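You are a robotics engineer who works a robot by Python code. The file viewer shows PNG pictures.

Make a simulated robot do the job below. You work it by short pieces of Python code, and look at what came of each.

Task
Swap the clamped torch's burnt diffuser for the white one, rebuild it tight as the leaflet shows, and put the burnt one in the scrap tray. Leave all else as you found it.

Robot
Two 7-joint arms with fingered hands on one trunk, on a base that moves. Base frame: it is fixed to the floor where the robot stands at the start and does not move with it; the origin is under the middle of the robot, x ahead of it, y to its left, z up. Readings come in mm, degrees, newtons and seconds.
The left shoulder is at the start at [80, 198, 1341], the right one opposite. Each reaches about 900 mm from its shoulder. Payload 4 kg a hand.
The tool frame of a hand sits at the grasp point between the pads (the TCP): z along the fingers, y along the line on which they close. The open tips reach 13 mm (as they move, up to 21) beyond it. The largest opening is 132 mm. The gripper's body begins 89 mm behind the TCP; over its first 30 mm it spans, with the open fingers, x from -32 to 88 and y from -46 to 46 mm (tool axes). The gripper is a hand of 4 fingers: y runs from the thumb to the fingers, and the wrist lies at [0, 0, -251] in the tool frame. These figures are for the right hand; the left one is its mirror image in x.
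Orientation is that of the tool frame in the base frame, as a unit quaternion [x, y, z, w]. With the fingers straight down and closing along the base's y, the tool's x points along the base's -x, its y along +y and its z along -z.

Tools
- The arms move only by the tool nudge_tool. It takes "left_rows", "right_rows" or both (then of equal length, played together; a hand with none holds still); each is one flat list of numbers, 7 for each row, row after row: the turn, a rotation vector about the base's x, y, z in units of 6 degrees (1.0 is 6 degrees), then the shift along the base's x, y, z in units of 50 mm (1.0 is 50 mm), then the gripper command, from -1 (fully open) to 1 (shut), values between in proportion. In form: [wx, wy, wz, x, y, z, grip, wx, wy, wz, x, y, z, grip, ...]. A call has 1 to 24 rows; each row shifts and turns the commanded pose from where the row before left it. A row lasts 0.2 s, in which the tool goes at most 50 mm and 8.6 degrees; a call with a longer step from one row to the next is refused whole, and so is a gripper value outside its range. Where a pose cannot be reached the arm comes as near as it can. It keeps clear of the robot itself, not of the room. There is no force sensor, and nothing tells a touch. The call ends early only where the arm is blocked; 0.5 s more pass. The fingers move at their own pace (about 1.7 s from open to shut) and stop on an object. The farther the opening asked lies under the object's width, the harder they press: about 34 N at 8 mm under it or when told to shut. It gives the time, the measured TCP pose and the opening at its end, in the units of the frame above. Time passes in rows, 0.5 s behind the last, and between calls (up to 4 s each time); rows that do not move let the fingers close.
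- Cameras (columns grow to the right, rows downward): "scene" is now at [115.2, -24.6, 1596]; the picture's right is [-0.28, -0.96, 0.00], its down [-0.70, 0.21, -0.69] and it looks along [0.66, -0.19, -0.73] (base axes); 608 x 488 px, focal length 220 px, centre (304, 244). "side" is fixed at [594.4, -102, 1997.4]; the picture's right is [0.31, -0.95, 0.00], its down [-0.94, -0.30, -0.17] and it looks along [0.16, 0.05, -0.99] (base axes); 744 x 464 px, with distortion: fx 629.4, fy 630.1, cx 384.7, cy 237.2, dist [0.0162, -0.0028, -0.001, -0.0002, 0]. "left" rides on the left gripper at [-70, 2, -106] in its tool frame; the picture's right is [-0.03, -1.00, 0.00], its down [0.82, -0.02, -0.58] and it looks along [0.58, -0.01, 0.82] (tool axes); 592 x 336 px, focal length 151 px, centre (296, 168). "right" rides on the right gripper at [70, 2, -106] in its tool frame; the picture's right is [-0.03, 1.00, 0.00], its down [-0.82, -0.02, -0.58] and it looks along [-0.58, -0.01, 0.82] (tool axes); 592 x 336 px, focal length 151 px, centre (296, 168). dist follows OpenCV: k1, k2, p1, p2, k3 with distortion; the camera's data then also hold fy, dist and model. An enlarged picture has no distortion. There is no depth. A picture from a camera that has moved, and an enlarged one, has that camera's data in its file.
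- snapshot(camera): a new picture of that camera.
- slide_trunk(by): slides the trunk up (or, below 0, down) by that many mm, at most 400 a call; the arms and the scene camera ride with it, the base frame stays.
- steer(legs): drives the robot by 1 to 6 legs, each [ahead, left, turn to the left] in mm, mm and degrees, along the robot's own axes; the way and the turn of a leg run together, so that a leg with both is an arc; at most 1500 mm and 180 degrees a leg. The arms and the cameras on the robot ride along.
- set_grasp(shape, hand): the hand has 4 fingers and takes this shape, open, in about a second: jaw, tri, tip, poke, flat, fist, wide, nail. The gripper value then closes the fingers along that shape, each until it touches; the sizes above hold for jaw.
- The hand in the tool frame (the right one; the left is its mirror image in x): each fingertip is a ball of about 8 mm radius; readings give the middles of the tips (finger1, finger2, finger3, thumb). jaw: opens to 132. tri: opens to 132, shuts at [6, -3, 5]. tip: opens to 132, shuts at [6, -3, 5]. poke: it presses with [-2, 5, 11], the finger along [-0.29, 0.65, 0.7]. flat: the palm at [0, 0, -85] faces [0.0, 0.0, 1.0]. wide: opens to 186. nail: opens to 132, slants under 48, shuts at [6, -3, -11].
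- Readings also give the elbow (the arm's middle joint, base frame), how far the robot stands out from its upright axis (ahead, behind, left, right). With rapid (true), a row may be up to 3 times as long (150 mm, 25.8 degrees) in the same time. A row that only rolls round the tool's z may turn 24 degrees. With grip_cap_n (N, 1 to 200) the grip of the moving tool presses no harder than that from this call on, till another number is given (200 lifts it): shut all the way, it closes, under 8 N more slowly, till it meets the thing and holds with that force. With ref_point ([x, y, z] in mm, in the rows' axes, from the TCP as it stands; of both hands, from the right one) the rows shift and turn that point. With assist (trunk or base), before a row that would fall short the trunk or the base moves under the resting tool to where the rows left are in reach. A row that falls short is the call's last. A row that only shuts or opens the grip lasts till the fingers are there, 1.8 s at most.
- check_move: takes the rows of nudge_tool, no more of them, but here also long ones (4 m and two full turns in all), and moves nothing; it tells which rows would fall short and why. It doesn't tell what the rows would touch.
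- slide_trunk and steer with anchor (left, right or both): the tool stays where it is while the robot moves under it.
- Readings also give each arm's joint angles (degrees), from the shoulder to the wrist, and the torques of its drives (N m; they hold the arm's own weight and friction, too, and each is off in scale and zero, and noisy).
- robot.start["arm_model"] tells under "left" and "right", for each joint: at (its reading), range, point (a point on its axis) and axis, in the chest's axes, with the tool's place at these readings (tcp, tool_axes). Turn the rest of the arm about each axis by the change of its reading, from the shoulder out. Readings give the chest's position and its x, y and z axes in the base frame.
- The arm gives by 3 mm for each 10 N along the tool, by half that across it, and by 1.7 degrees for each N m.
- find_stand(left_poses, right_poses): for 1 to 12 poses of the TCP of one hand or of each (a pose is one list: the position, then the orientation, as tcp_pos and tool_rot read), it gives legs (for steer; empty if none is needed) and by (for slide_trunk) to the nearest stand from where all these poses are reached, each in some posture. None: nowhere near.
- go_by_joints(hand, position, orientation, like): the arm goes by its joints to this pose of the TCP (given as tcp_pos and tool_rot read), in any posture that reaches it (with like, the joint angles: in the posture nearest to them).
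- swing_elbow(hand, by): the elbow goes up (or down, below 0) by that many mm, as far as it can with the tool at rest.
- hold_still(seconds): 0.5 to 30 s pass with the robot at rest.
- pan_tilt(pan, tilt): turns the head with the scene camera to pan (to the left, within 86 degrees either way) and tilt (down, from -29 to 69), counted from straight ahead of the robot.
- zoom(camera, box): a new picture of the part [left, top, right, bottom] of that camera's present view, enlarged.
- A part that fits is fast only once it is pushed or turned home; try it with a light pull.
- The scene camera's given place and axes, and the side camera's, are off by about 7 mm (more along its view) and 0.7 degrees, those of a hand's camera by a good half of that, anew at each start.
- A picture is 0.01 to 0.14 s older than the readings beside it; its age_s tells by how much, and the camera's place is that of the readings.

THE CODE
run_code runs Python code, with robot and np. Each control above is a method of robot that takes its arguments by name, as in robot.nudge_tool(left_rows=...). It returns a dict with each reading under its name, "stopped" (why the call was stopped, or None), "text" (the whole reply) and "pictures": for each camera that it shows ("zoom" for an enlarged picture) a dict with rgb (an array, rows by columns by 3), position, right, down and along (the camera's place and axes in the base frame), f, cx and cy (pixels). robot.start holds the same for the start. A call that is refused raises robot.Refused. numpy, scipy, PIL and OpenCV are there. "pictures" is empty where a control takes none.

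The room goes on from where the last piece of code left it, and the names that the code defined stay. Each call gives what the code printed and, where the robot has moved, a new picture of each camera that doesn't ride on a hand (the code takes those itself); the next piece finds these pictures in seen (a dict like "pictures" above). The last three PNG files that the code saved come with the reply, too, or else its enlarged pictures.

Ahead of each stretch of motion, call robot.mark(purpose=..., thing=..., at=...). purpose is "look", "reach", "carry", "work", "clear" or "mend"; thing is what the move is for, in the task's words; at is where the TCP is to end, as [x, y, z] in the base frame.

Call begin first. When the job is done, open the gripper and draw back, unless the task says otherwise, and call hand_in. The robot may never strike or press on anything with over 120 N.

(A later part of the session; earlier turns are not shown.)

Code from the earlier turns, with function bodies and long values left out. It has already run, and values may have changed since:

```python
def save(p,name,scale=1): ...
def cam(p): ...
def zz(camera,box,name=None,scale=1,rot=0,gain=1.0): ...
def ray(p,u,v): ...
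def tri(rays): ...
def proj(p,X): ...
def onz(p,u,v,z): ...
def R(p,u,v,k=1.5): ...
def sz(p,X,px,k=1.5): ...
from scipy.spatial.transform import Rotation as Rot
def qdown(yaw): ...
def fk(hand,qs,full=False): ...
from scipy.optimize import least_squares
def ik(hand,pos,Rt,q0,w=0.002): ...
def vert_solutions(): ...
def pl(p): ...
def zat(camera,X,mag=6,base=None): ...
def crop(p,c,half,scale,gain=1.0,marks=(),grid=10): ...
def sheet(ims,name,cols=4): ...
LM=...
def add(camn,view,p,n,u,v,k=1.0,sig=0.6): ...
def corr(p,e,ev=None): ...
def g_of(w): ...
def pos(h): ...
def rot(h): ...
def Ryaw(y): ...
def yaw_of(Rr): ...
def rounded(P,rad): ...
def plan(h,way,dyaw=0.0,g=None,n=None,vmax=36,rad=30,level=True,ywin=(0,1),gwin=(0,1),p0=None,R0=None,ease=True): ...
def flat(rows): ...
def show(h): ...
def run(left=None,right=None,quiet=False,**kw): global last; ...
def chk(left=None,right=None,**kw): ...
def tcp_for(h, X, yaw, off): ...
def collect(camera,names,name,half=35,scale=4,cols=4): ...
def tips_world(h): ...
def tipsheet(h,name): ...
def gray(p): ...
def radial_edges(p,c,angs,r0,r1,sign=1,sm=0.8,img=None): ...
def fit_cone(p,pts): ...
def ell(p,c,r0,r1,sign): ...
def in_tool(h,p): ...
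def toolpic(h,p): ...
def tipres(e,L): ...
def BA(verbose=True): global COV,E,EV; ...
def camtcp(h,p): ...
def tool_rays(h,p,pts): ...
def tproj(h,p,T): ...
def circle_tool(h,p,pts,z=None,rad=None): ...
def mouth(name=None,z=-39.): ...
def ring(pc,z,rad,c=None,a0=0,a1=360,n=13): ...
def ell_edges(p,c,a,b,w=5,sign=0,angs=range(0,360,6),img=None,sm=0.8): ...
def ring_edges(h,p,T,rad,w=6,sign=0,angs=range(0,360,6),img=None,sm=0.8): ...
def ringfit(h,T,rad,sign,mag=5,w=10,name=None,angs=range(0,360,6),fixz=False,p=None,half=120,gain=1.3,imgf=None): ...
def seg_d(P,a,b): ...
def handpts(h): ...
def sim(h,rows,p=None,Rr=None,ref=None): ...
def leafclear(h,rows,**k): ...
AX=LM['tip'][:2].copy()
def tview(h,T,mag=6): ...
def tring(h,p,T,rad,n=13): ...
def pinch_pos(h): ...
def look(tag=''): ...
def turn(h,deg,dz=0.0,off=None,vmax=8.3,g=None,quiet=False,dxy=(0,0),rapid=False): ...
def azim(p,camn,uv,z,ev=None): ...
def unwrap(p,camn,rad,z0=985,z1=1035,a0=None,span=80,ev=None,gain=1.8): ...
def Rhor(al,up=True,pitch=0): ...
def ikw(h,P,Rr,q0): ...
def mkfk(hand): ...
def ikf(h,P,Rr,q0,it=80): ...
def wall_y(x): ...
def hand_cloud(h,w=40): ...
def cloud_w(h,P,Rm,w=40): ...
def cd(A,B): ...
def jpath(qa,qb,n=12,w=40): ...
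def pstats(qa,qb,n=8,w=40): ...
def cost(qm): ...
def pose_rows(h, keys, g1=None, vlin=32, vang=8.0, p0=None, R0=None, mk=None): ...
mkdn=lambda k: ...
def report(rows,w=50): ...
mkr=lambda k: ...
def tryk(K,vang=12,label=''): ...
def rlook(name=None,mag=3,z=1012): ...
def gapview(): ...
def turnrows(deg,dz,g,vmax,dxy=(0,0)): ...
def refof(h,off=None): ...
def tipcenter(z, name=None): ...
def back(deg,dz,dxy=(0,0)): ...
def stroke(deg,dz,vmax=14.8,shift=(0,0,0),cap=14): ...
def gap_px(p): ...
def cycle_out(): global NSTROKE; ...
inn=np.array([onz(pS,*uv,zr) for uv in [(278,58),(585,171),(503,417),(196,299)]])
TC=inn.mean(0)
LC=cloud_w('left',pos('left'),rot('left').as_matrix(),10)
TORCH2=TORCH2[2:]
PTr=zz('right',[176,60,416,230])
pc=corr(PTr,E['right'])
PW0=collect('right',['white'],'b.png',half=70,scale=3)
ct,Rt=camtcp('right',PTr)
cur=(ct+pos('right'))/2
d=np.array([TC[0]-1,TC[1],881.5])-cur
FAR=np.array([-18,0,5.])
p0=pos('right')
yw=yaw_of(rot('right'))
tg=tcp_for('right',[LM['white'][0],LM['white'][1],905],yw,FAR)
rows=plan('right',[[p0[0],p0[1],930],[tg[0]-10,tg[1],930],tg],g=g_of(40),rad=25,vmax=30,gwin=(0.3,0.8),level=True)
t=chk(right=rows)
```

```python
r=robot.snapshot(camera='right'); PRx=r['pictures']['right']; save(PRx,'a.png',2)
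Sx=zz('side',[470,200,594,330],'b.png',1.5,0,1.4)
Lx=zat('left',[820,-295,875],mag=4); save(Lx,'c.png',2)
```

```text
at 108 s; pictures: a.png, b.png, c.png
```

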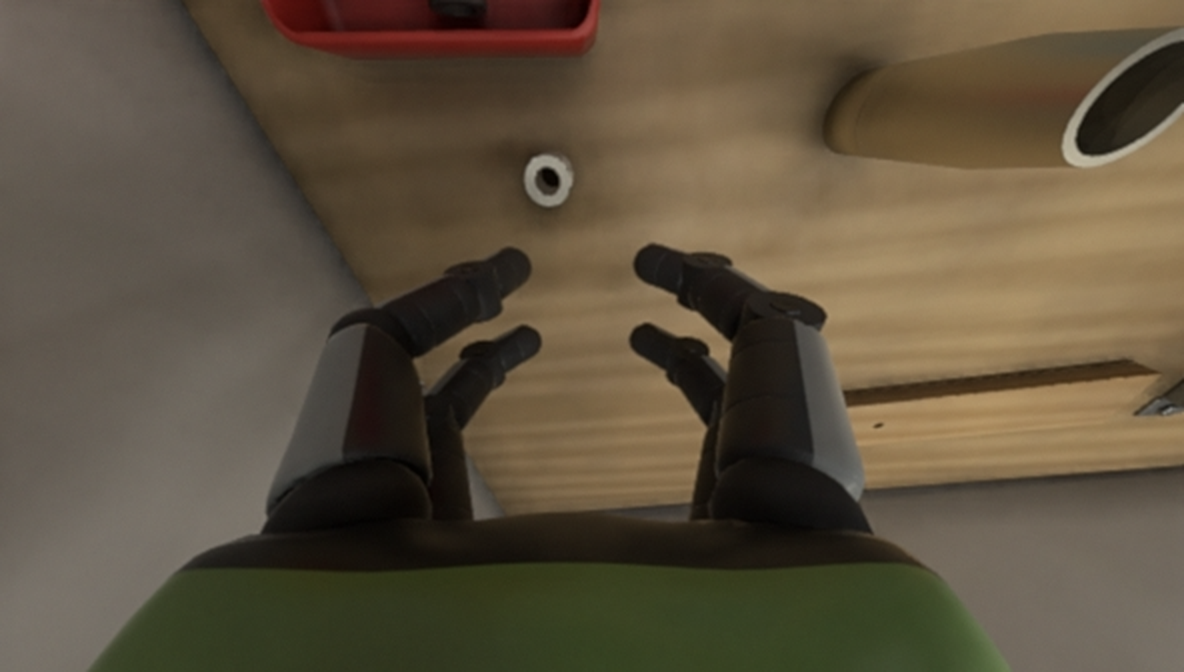

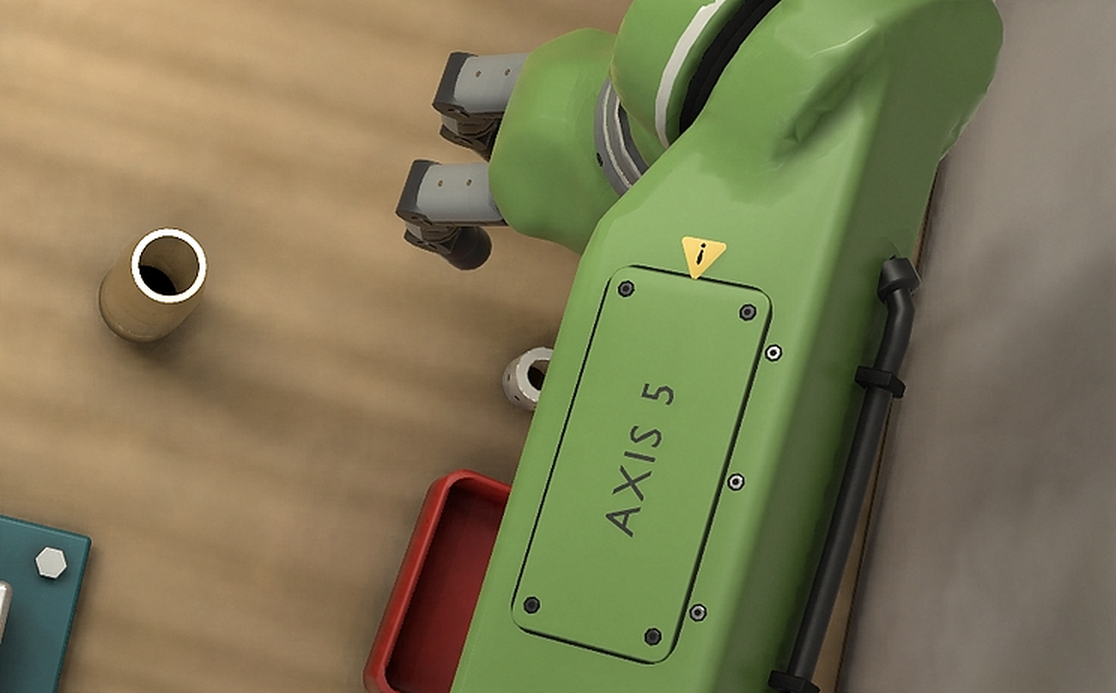

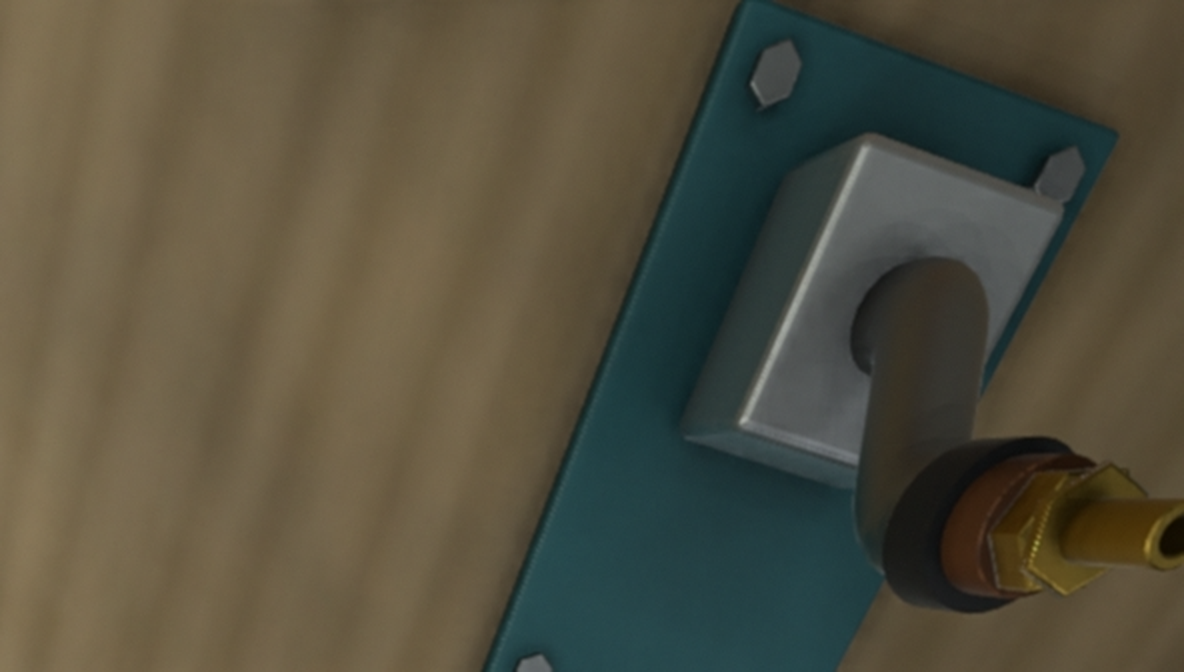

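```python
o,D=tool_rays('right',PRx,[(274,90)]); T0=o+D[0]*(29.0-o[2])/D[0][2]; print(T0)
PW1=tview('right',T0,mag=6)
T,_=ringfit('right',T0,9.5,-1,p=PW1,w=14,name='a.png',fixz=True)
Ti,_=ringfit('right',T,5.5,1,p=PW1,w=8,fixz=True)
ct,Rt=camtcp('right',PW1); print('world',ct+Rt@T, pos('right')+rot('right').apply(T))
pS=corr(Sx,E['side'],EV['s']); print(onz(pS,543/1.5,376/1.5,881.8))
# earlier views of the same part, for its size
for p,c in ((PW0['white'],(278.7,144)),):
    e=ell_edges(p,c,36,22,w=5,sign=-1); pc=corr(p,E['right']); Q=np.array([onz(pc,u,v,881.8) for u,v in e]); print(Q.mean(0),np.hypot(*(Q[:,:2]-Q[:,:2].mean(0)).T).mean())
```

```text
[ 45.2761965  -12.95492963  29.        ]
ring in tool [ 44.75 -13.21  29.  ] r 9.38 sd 0.084 camtcp [ 848.6 -294.5  910.5]
ring in tool [ 44.72 -13.24  29.  ] r 5.28 sd 0.079 camtcp [ 848.6 -294.5  910.5]
world [ 803.01815448 -305.19982623  881.75506622] [ 803.45594303 -303.80619434  882.24685349]
[ 802.57846503 -304.30335058  881.8       ]
[ 866.04252032 -295.94705153  881.8       ] 9.354362165669142
at 108 s; pictures: a.png
```

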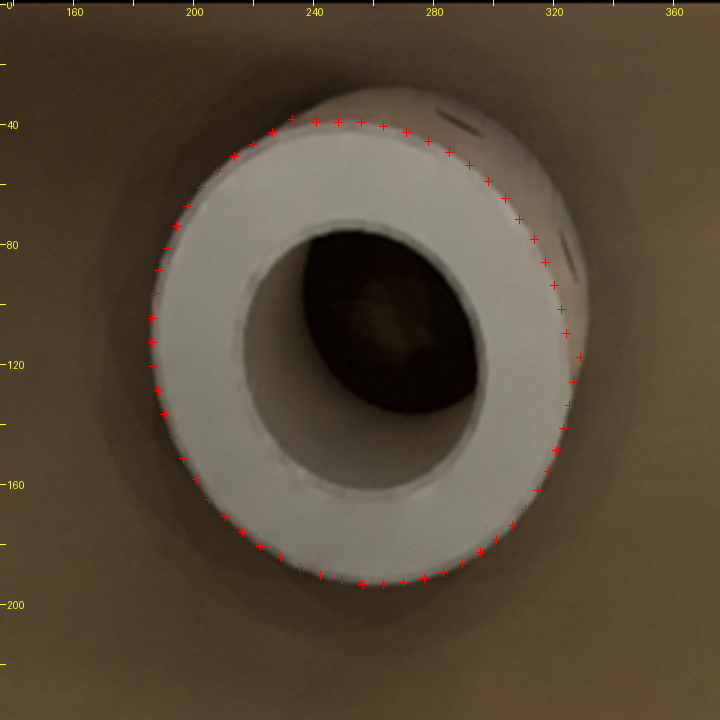

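```python
LM['white_old']=LM['white'].copy()
NEAR=np.array([18,0,5.]); p0=pos('right'); dl=rot('right').apply([T[0]-18,T[1],0]); dl[2]=0
tg=p0+dl+[0,0,-31]
rows=plan('right',[p0+dl+[0,0,-3],tg],g=g_of(34),rad=12,n=7,level=False); t=chk(right=rows)
if 'short' not in t:
    robot.mark(purpose='reach',thing="white diffuser",at=[float(x) for x in tg])
    run(right=rows)
    T,PW2=ringfit('right',[18,0,-2],9.38,-1,mag=5,w=16,name='a.png',half=150)
    Ti,_=ringfit('right',T,5.28,1,p=PW2,w=6,fixz=True)
```

```text
every row is in reach
right fingertips at the last pose, as now bent (base frame): [[805.0, -276.0, 875.0], [841.0, -278.0, 875.0], [838.0, -334.0, 875.0], [803.0, -332.0, 875.0]]
right t 110.5 pos [822.6, -305.9, 879.5] yaw -3.0 z [-0.0019  0.0021 -1.    ] w 33.6 
   q [10.2, 32.4, 4.6, 52.6, 145.3, 108.8, 56.0] tau [-1.15, 16.86, 10.86, 6.82, -0.19, -0.01, -0.07] 
   tips [[18.4, 24.4, 4.3], [-18.3, 24.9, 5.4], [-18.0, -25.0, 6.1], [18.5, -24.8, 4.7]] stopped None chest [192.1, -102.1, 1426.2]
ring in tool [18.71 -0.24 -1.46] r 9.38 sd 0.114 camtcp [ 821.8 -306.4  881.3]
ring in tool [18.64 -0.13 -1.46] r 5.4 sd 0.146 camtcp [ 821.8 -306.4  881.3]
at 111 s; pictures: scene, side, a.png
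```

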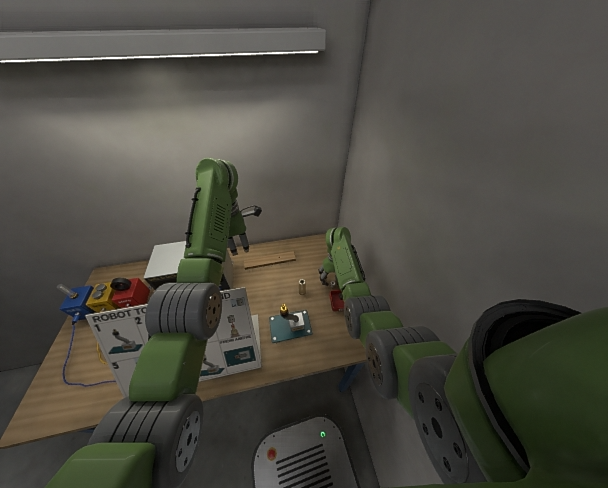

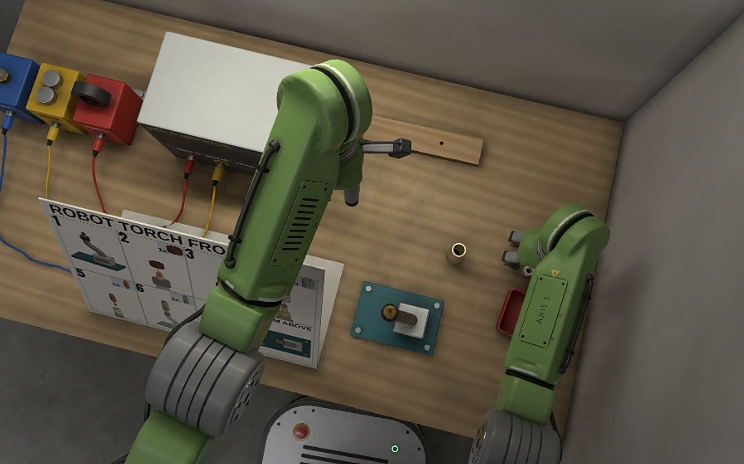

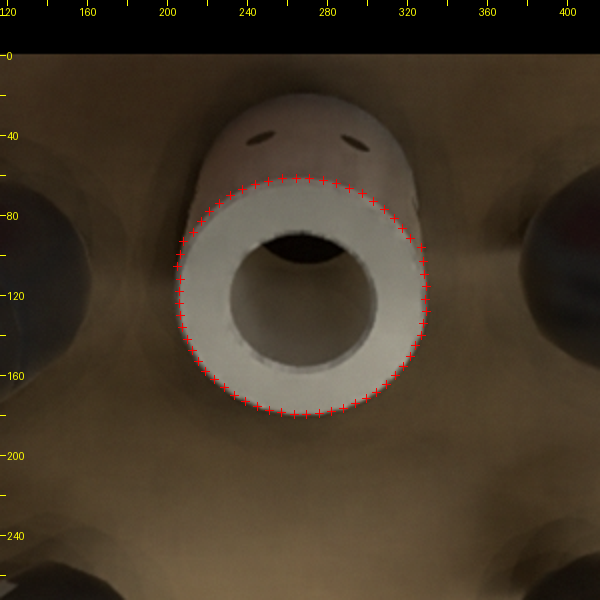

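```python
robot.mark(purpose='carry',thing="white diffuser",at=[float(x) for x in tcp_for('right',[AX[0],AX[1],1023],30,NEAR)])
run(right=[[0,0,0,0,0,0,1.0]]*2,grip_cap_n=9)
ANG=[a for a in range(0,360,5) if not(62<a<118 or 242<a<298)]
def diff_pose(T0,name=None,p=None):
    T,p=ringfit('right',T0,9.38,-1,mag=5,w=12,angs=ANG,p=p)
    Ti,_=ringfit('right',T,5.35,1,p=p,w=5,fixz=True)
    # lower rim: the arc that faces the camera
    B=T+[0,0,HD]
    for ww in(9,4):
        e=ring_edges('right',p,B,9.38,ww,0,range(-50,51,5)); o,D=tool_rays('right',p,e); Q=o[:2]+D[:,:2]*((B[2]-o[2])/D[:,2])[:,None]
        s=least_squares(lambda x:np.hypot(Q[:,0]-x[0],Q[:,1]-x[1])-9.38,B[:2],loss='soft_l1',f_scale=.15); B[:2]=s.x
    print('top',T.round(2),'bottom',B.round(2),'sd',np.std(s.fun).round(2))
    if name: crop(p,tproj('right',p,T+[0,0,8]),130,3,1.8,list(e)+tring('right',p,T,9.38),20).save(name)
    return T,B,p
HD=21.0
Tu,Bu,_=diff_pose([18.7,-.2,-1.5],p=PW2)
Tt,Bt,PW3=diff_pose([18.7,-.2,-1.5],name='a.png')
```

```text
right t 112.0 pos [822.7, -306.0, 879.4] yaw -3.0 z [-0.0019  0.0021 -1.    ] w 9.1 
   q [10.2, 32.4, 4.6, 52.6, 145.3, 108.8, 56.0] tau [-1.11, 16.49, 11.18, 7.05, -0.22, 0.07, -0.1] 
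   tips [[18.5, 16.0, 6.2], [-17.8, 7.1, 4.3], [-17.5, -5.5, 5.5], [18.3, -14.3, 5.1]] stopped None chest [192.3, -102.1, 1426.2]
ring in tool [18.81 -0.31 -1.71] r 9.38 sd 0.079 camtcp [ 821.8 -306.4  881.3]
ring in tool [18.74 -0.12 -1.71] r 5.39 sd 0.14 camtcp [ 821.8 -306.4  881.3]
top [18.81 -0.31 -1.71] bottom [18.54 -0.35 19.29] sd 0.03
ring in tool [18.87  0.63 -2.  ] r 9.38 sd 0.071 camtcp [ 821.9 -306.5  881.2]
ring in tool [18.86  0.74 -2.  ] r 5.39 sd 0.139 camtcp [ 821.9 -306.5  881.2]
top [18.87  0.63 -2.  ] bottom [18.54  0.53 19.  ] sd 0.02
at 112 s; pictures: scene, side, a.png
```

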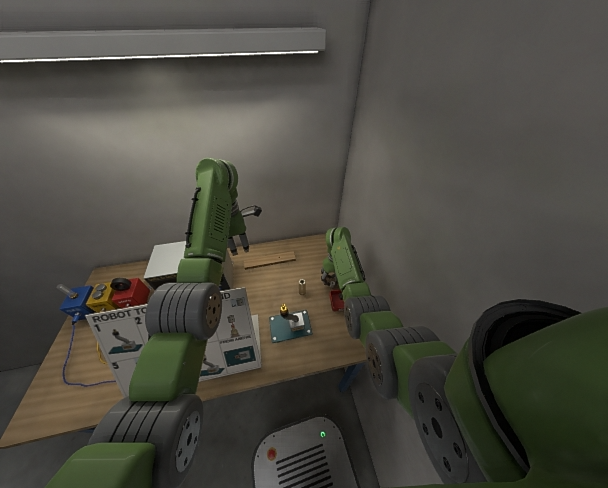

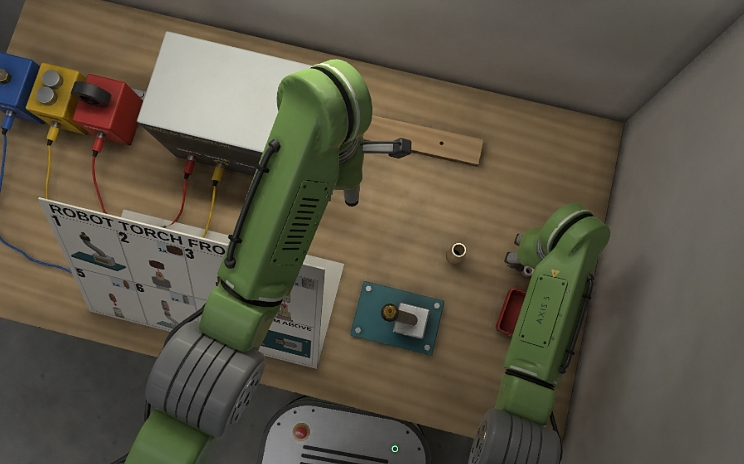

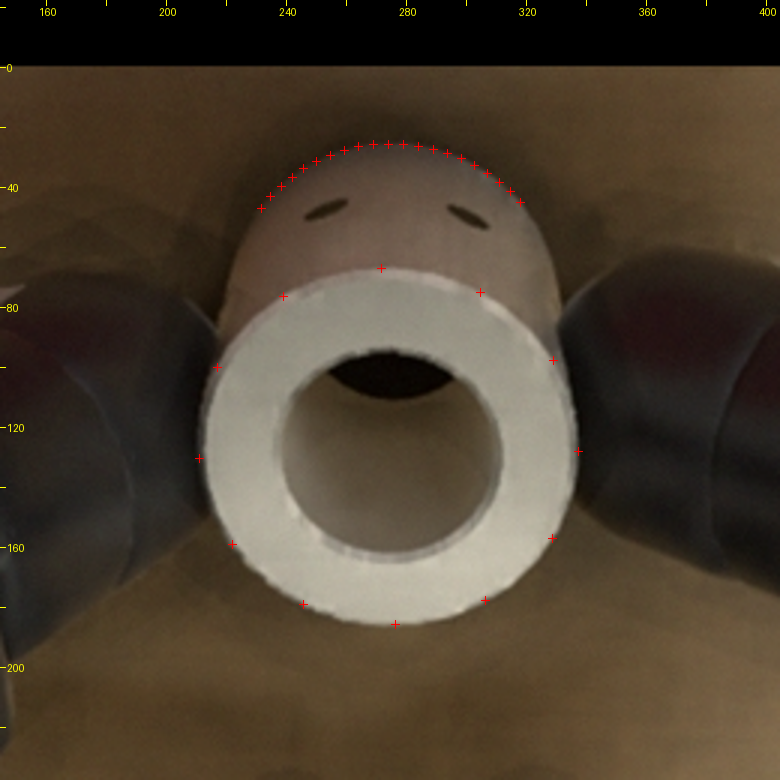

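```python
p0=pos('right'); YD=30.0
tg=tcp_for('right',[AX[0],AX[1],1071],YD,[18.6,0.5,19]); print(tg)
rows=plan('right',[[p0[0]-5,p0[1],990],[tg[0]+30,tg[1]-50,1092],tg],dyaw=YD-yaw_of(rot('right')),rad=90,vmax=36); print(len(rows),leafclear('right',rows))
print([round(cd(cloud_w('right',p,Rr.as_matrix(),14),LC)) for p,Rr in sim('right',rows)],[round(cd(cloud_w('right',p,Rr.as_matrix(),14),TORCH2)) for p,Rr in sim('right',rows)])
t=chk(right=rows)
if 'short' not in t:
    run(right=rows)
    Tt,Bt,PW4=diff_pose([18.9,.6,-2],name='a.png')
    PS1=tview('right',[18.6,.5,59],mag=6); crop(PS1,tproj('right',PS1,[18.6,.5,59]),110,3,1.4,tring('right',PS1,[18.6,.5,59],4.7),20).save('b.png')
```

```text
[ 667.2797096   -82.59406339 1090.        ]
16 [312, 308, 302, 293, 278, 254, 225, 194, 165, 137, 106, 80, 56, 39, 29, 26]
[213, 206, 199, 191, 180, 162, 141, 121, 105, 91, 71, 59, 54, 45, 37, 33] [27, 32, 42, 58, 78, 91, 87, 87, 86, 72, 61, 53, 44, 38, 37, 38]
every row is in reach
right fingertips at the last pose, as now bent (base frame): [[643.0, -77.0, 1085.0], [679.0, -67.0, 1086.0], [685.0, -78.0, 1086.0], [659.0, -104.0, 1086.0]]
right t 115.9 pos [665.8, -80.6, 1090.9] yaw 30.0 z [-0.001   0.0039 -1.    ] w 8.6 
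   q [-20.9, -12.9, 81.7, 47.2, 112.9, 156.3, 21.8] tau [-0.77, 11.32, 12.25, 6.65, -0.12, 0.08, -0.14] 
   tips [[18.4, 15.4, 4.4], [-17.7, 5.4, 3.9], [-17.9, -4.7, 3.1], [18.2, -14.0, 5.3]] stopped None chest [192.3, -101.2, 1433.7]
ring in tool [17.26  0.51  0.87] r 9.38 sd 0.148 camtcp [ 666.   -81.7 1091.8]
ring in tool [16.98  0.43  0.87] r 5.58 sd 0.21 camtcp [ 666.   -81.7 1091.8]
top [17.26  0.51  0.87] bottom [17.67  0.59 21.87] sd 0.13
at 116 s; pictures: scene, side, a.png, b.png
```

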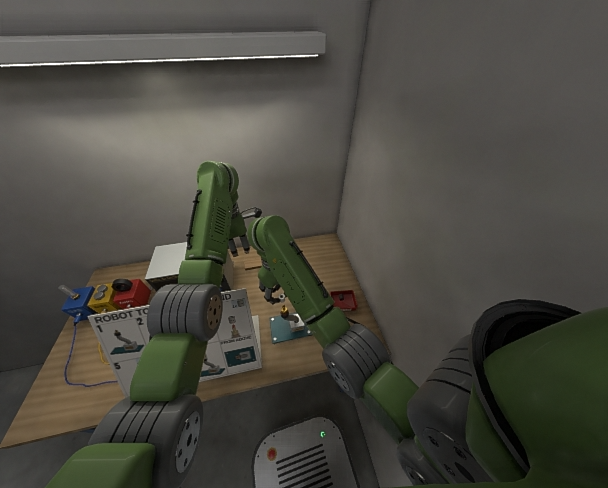

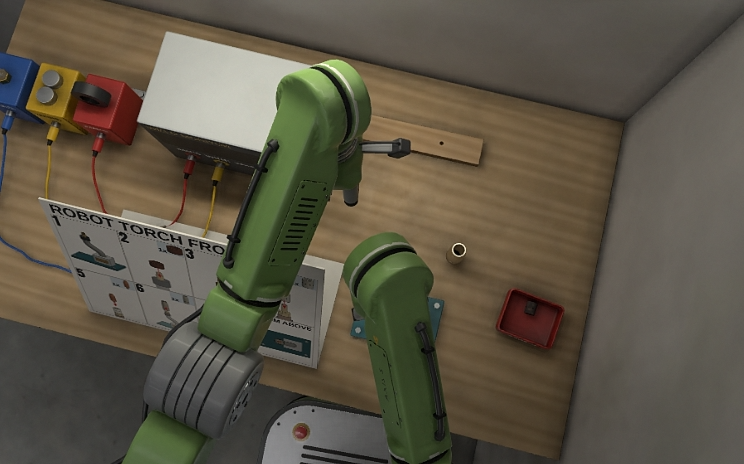

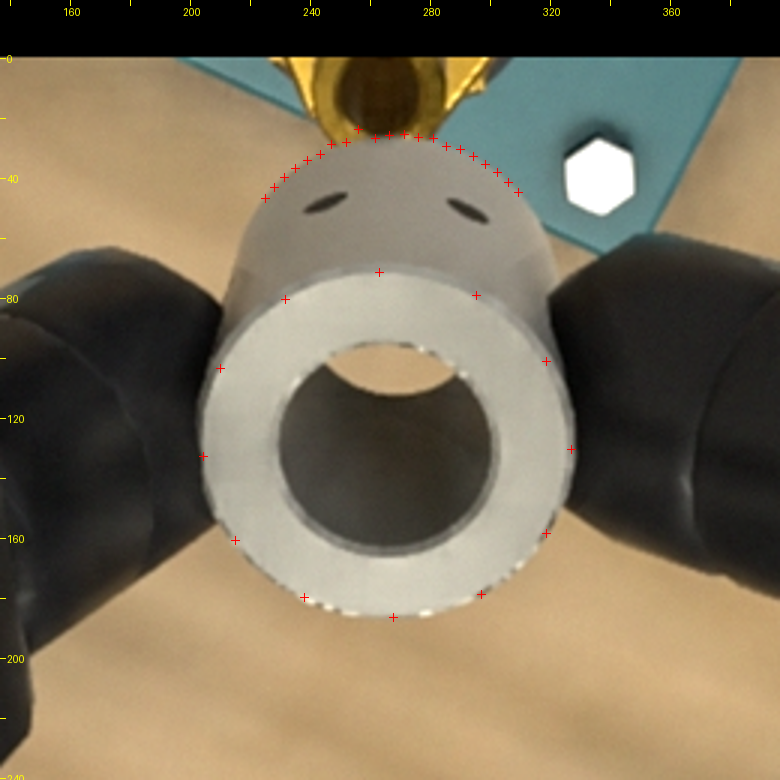

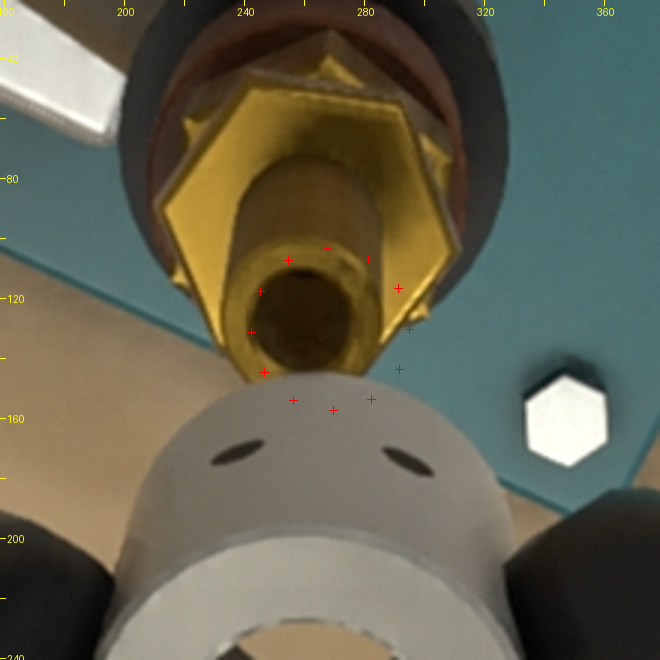

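```python
Tt,_=ringfit('right',[18.9,.6,-2],5.39,1,p=PW4,w=6,fixz=True)
To,_=ringfit('right',[18.9,.6,-2],9.38,-1,p=PW4,w=6,fixz=True,angs=ANG)
Ts_,_=ringfit('right',[19.3,-1.1,60.1],2.9,1,p=PS1,w=7,fixz=True,name='a.png',half=60)
zc=rot('right').as_matrix()[:,2]; print('tool z',zc, camtcp('right',PS1)[1][:,2])
ct,Rt=camtcp('right',PS1); print('stem world',ct+Rt@Ts_)
Lv3=zat('left',[AX[0],AX[1],1050],mag=4); pc=corr(Lv3,E['left'])
Bw=ct+Rt@np.array([18.5,.55,19]); 
mk=ring(pc,1031.2,4.6)+ring(pc,Bw[2],9.38,c=Bw[:2])
crop(Lv3,(296,168),(296,168),2,1.6,mk,20).save('b.png')
```

```text
ring in tool [18.45  0.59 -2.  ] r 5.53 sd 0.21 camtcp [ 666.   -81.7 1091.8]
ring in tool [18.5   0.59 -2.  ] r 9.14 sd 0.17 camtcp [ 666.   -81.7 1091.8]
ring in tool [18.95 -1.25 60.1 ] r 3.11 sd 0.149 camtcp [ 666.   -81.7 1091.8]
tool z [-0.00103575  0.00386307 -0.999992  ] [-0.00297617  0.00321708 -0.99992734]
stem world [ 650.02658565  -92.11891581 1031.74918627]
at 116 s; pictures: a.png, b.png
```

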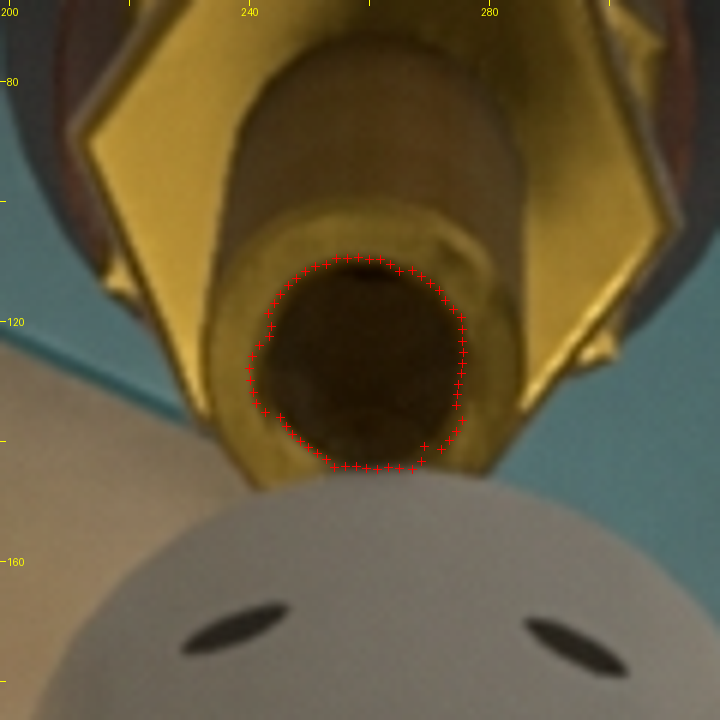

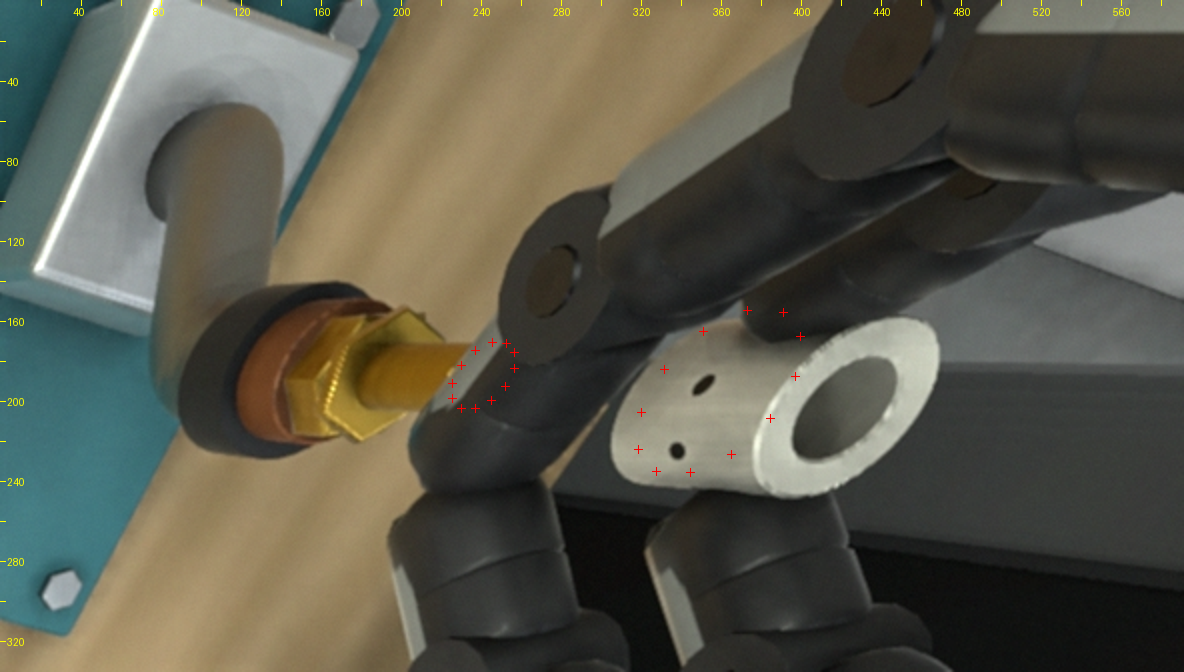

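```python
Rm=Rot.from_matrix([Rt,rot('right').as_matrix()]).mean()
d=Rm.apply(Ts_-np.array([18.65,0.55,19.0]))+[0,0,3.0]; print(d)
p0=pos('right'); rows=plan('right',[p0+[d[0],d[1],-14],p0+d],n=5,rad=6,level=False)
run(right=rows)
PS2=tview('right',[18.6,.5,25],mag=5)
mk=tring('right',PS2,[18.65,.55,22+(1031.2-1008.5)],4.5)+tring('right',PS2,[18.65,.55,22+(1031.2-996.5)],11)
crop(PS2,tproj('right',PS2,[18.6,.5,25]),(110,120),3,1.5,mk,20).save('a.png')
Lv4=zat('left',[AX[0],AX[1],1030],mag=5); crop(Lv4,(296,190),(200,120),3,1.6,[],20).save('b.png')
Cv4=zat('scene',[AX[0],AX[1],1030],mag=6); crop(Cv4,(304,244),(60,60),6,1.6,[],20).save('c.png')
```

```text
[  0.55994868  -1.56369528 -38.10701494]
right t 118.1 pos [667.6, -83.2, 1053.4] yaw 30.0 z [ 0.0039  0.001  -1.    ] w 8.6 
   q [-20.7, -13.7, 74.9, 51.6, 120.3, 147.4, 29.2] tau [-1.14, 10.85, 12.54, 6.54, -0.22, 0.05, -0.09] 
   tips [[18.4, 15.4, 4.4], [-17.7, 5.4, 3.9], [-17.9, -4.7, 3.1], [18.2, -14.0, 5.3]] stopped None chest [192.2, -101.1, 1433.7]
at 118 s; pictures: scene, side, a.png, b.png, c.png
```

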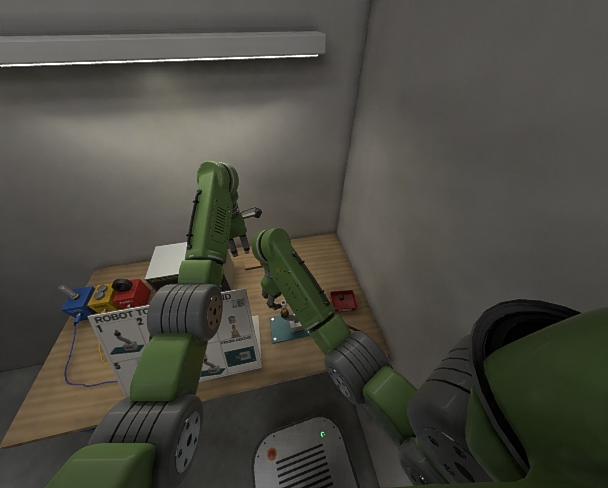

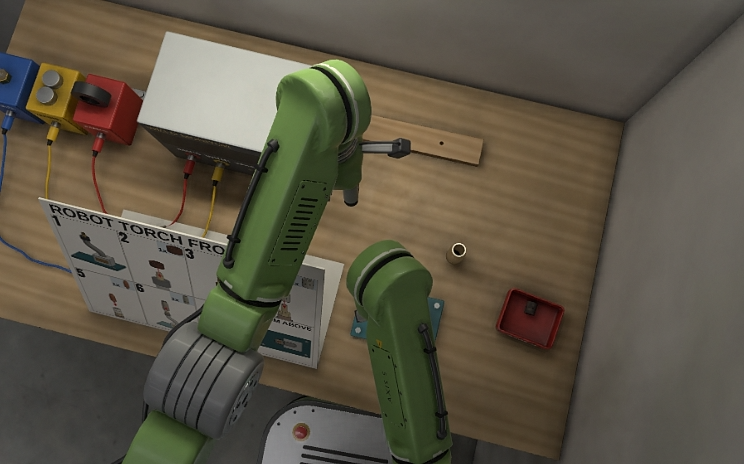

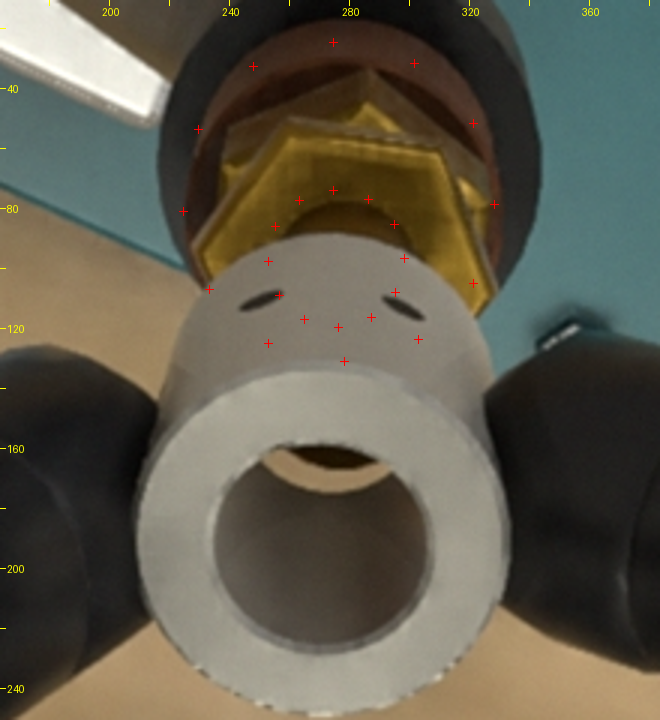

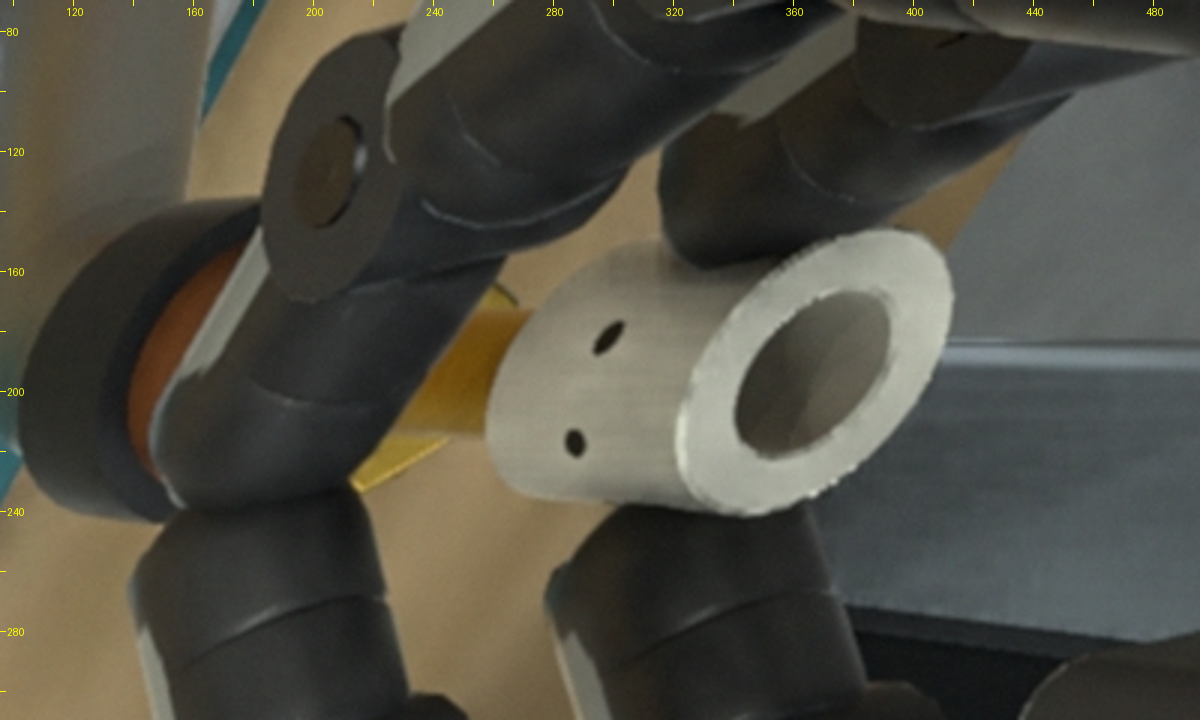

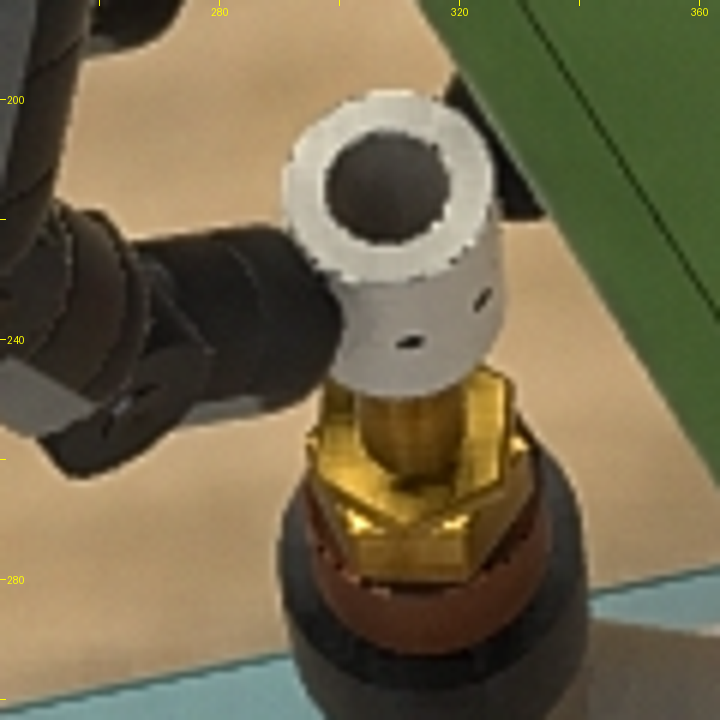

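```python
d=rot('right').apply([-0.45,0.5,0])
run(right=[[0,0,0,d[0]/50,d[1]/50,-0.5/50,1.0]]+[[0,0,0,0,0,-x/50,1.0] for x in (1.5,1.5,2,2.5)])
PS3=tview('right',[18.6,.5,25],mag=5); crop(PS3,tproj('right',PS3,[18.6,.5,25]),(110,120),3,1.5,tring('right',PS3,[18.5,.6,-2],9.38),20).save('a.png')
Lv5=zat('left',[AX[0],AX[1],1030],mag=5); crop(Lv5,(296,190),(200,120),3,1.6,[],20).save('b.png')
```

```text
right t 119.6 pos [667.5, -82.9, 1045.1] yaw 30.0 z [ 0.0039  0.001  -1.    ] w 8.6 
   q [-20.8, -13.3, 73.0, 52.5, 121.4, 146.0, 30.3] tau [-0.72, 10.51, 12.01, 6.72, -0.11, -0.04, -0.04] 
   tips [[18.4, 15.4, 4.4], [-17.7, 5.4, 3.9], [-17.9, -4.7, 3.1], [18.2, -14.0, 5.3]] stopped None chest [192.2, -101.1, 1433.7]
at 120 s; pictures: scene, side, a.png, b.png
```

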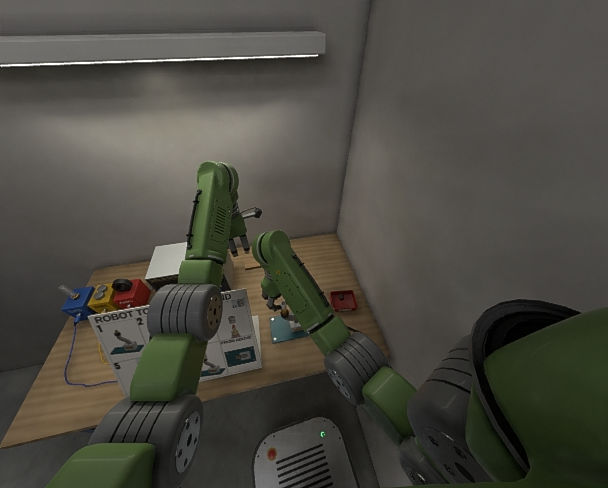

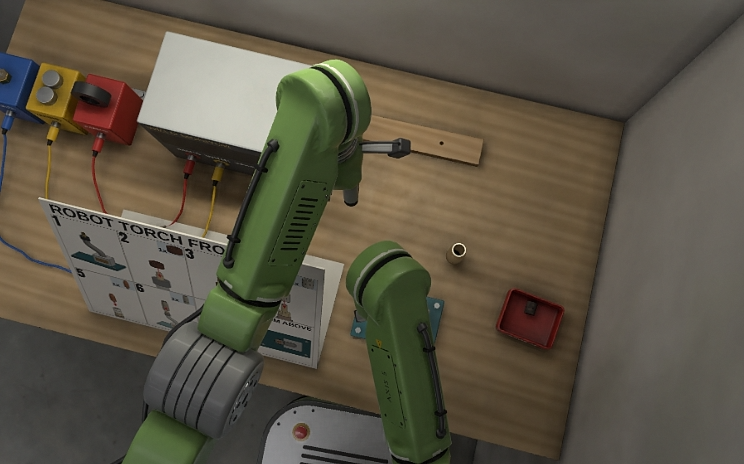

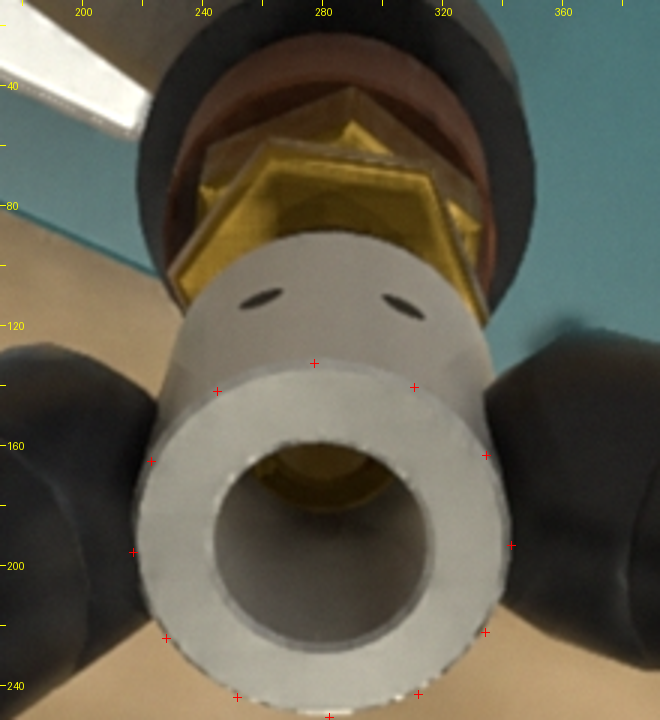

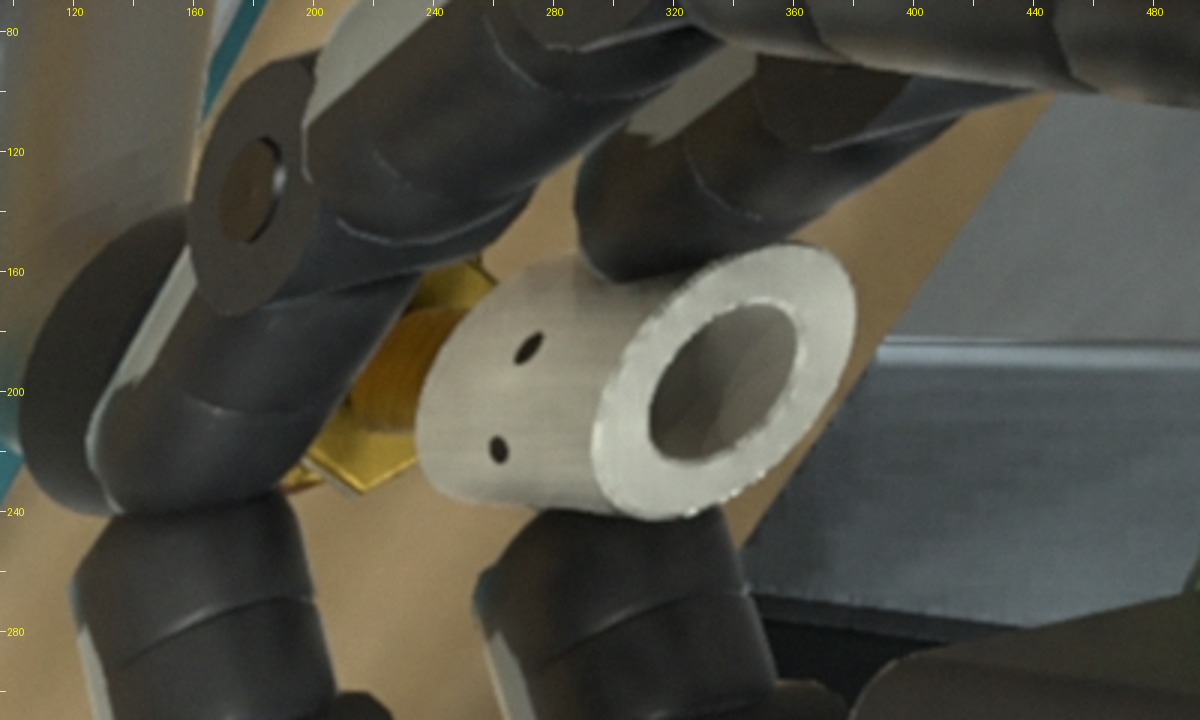

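```python
run(right=[[0,0,0,0,0,-x/50,1.0] for x in (2,4,4.5,4,2.5,1.5)])
PS4=tview('right',[18.6,.5,15],mag=5); crop(PS4,tproj('right',PS4,[18.6,.5,15]),(110,120),3,1.5,tring('right',PS4,[18.5,.6,-2],9.38),20).save('a.png')
Lv6=zat('left',[AX[0],AX[1],1020],mag=5); crop(Lv6,(296,190),(200,120),3,1.6,[],20).save('b.png')
Cv6=zat('scene',[AX[0],AX[1],1020],mag=6); crop(Cv6,(304,244),(60,60),6,1.6,[],20).save('c.png')
```

```text
right t 121.3 pos [667.7, -82.1, 1028.2] yaw 29.9 z [ 0.0033  0.003  -1.    ] w 8.7 
   q [-20.8, -12.6, 69.0, 54.3, 123.8, 143.0, 32.8] tau [-0.75, 10.19, 10.59, 5.35, -0.36, -0.05, -0.13] 
   tips [[18.4, 15.4, 4.4], [-17.7, 5.4, 3.9], [-17.9, -4.7, 3.1], [18.2, -14.0, 5.3]] stopped None chest [191.1, -101.2, 1433.3]
at 121 s; pictures: scene, side, a.png, b.png, c.png
```

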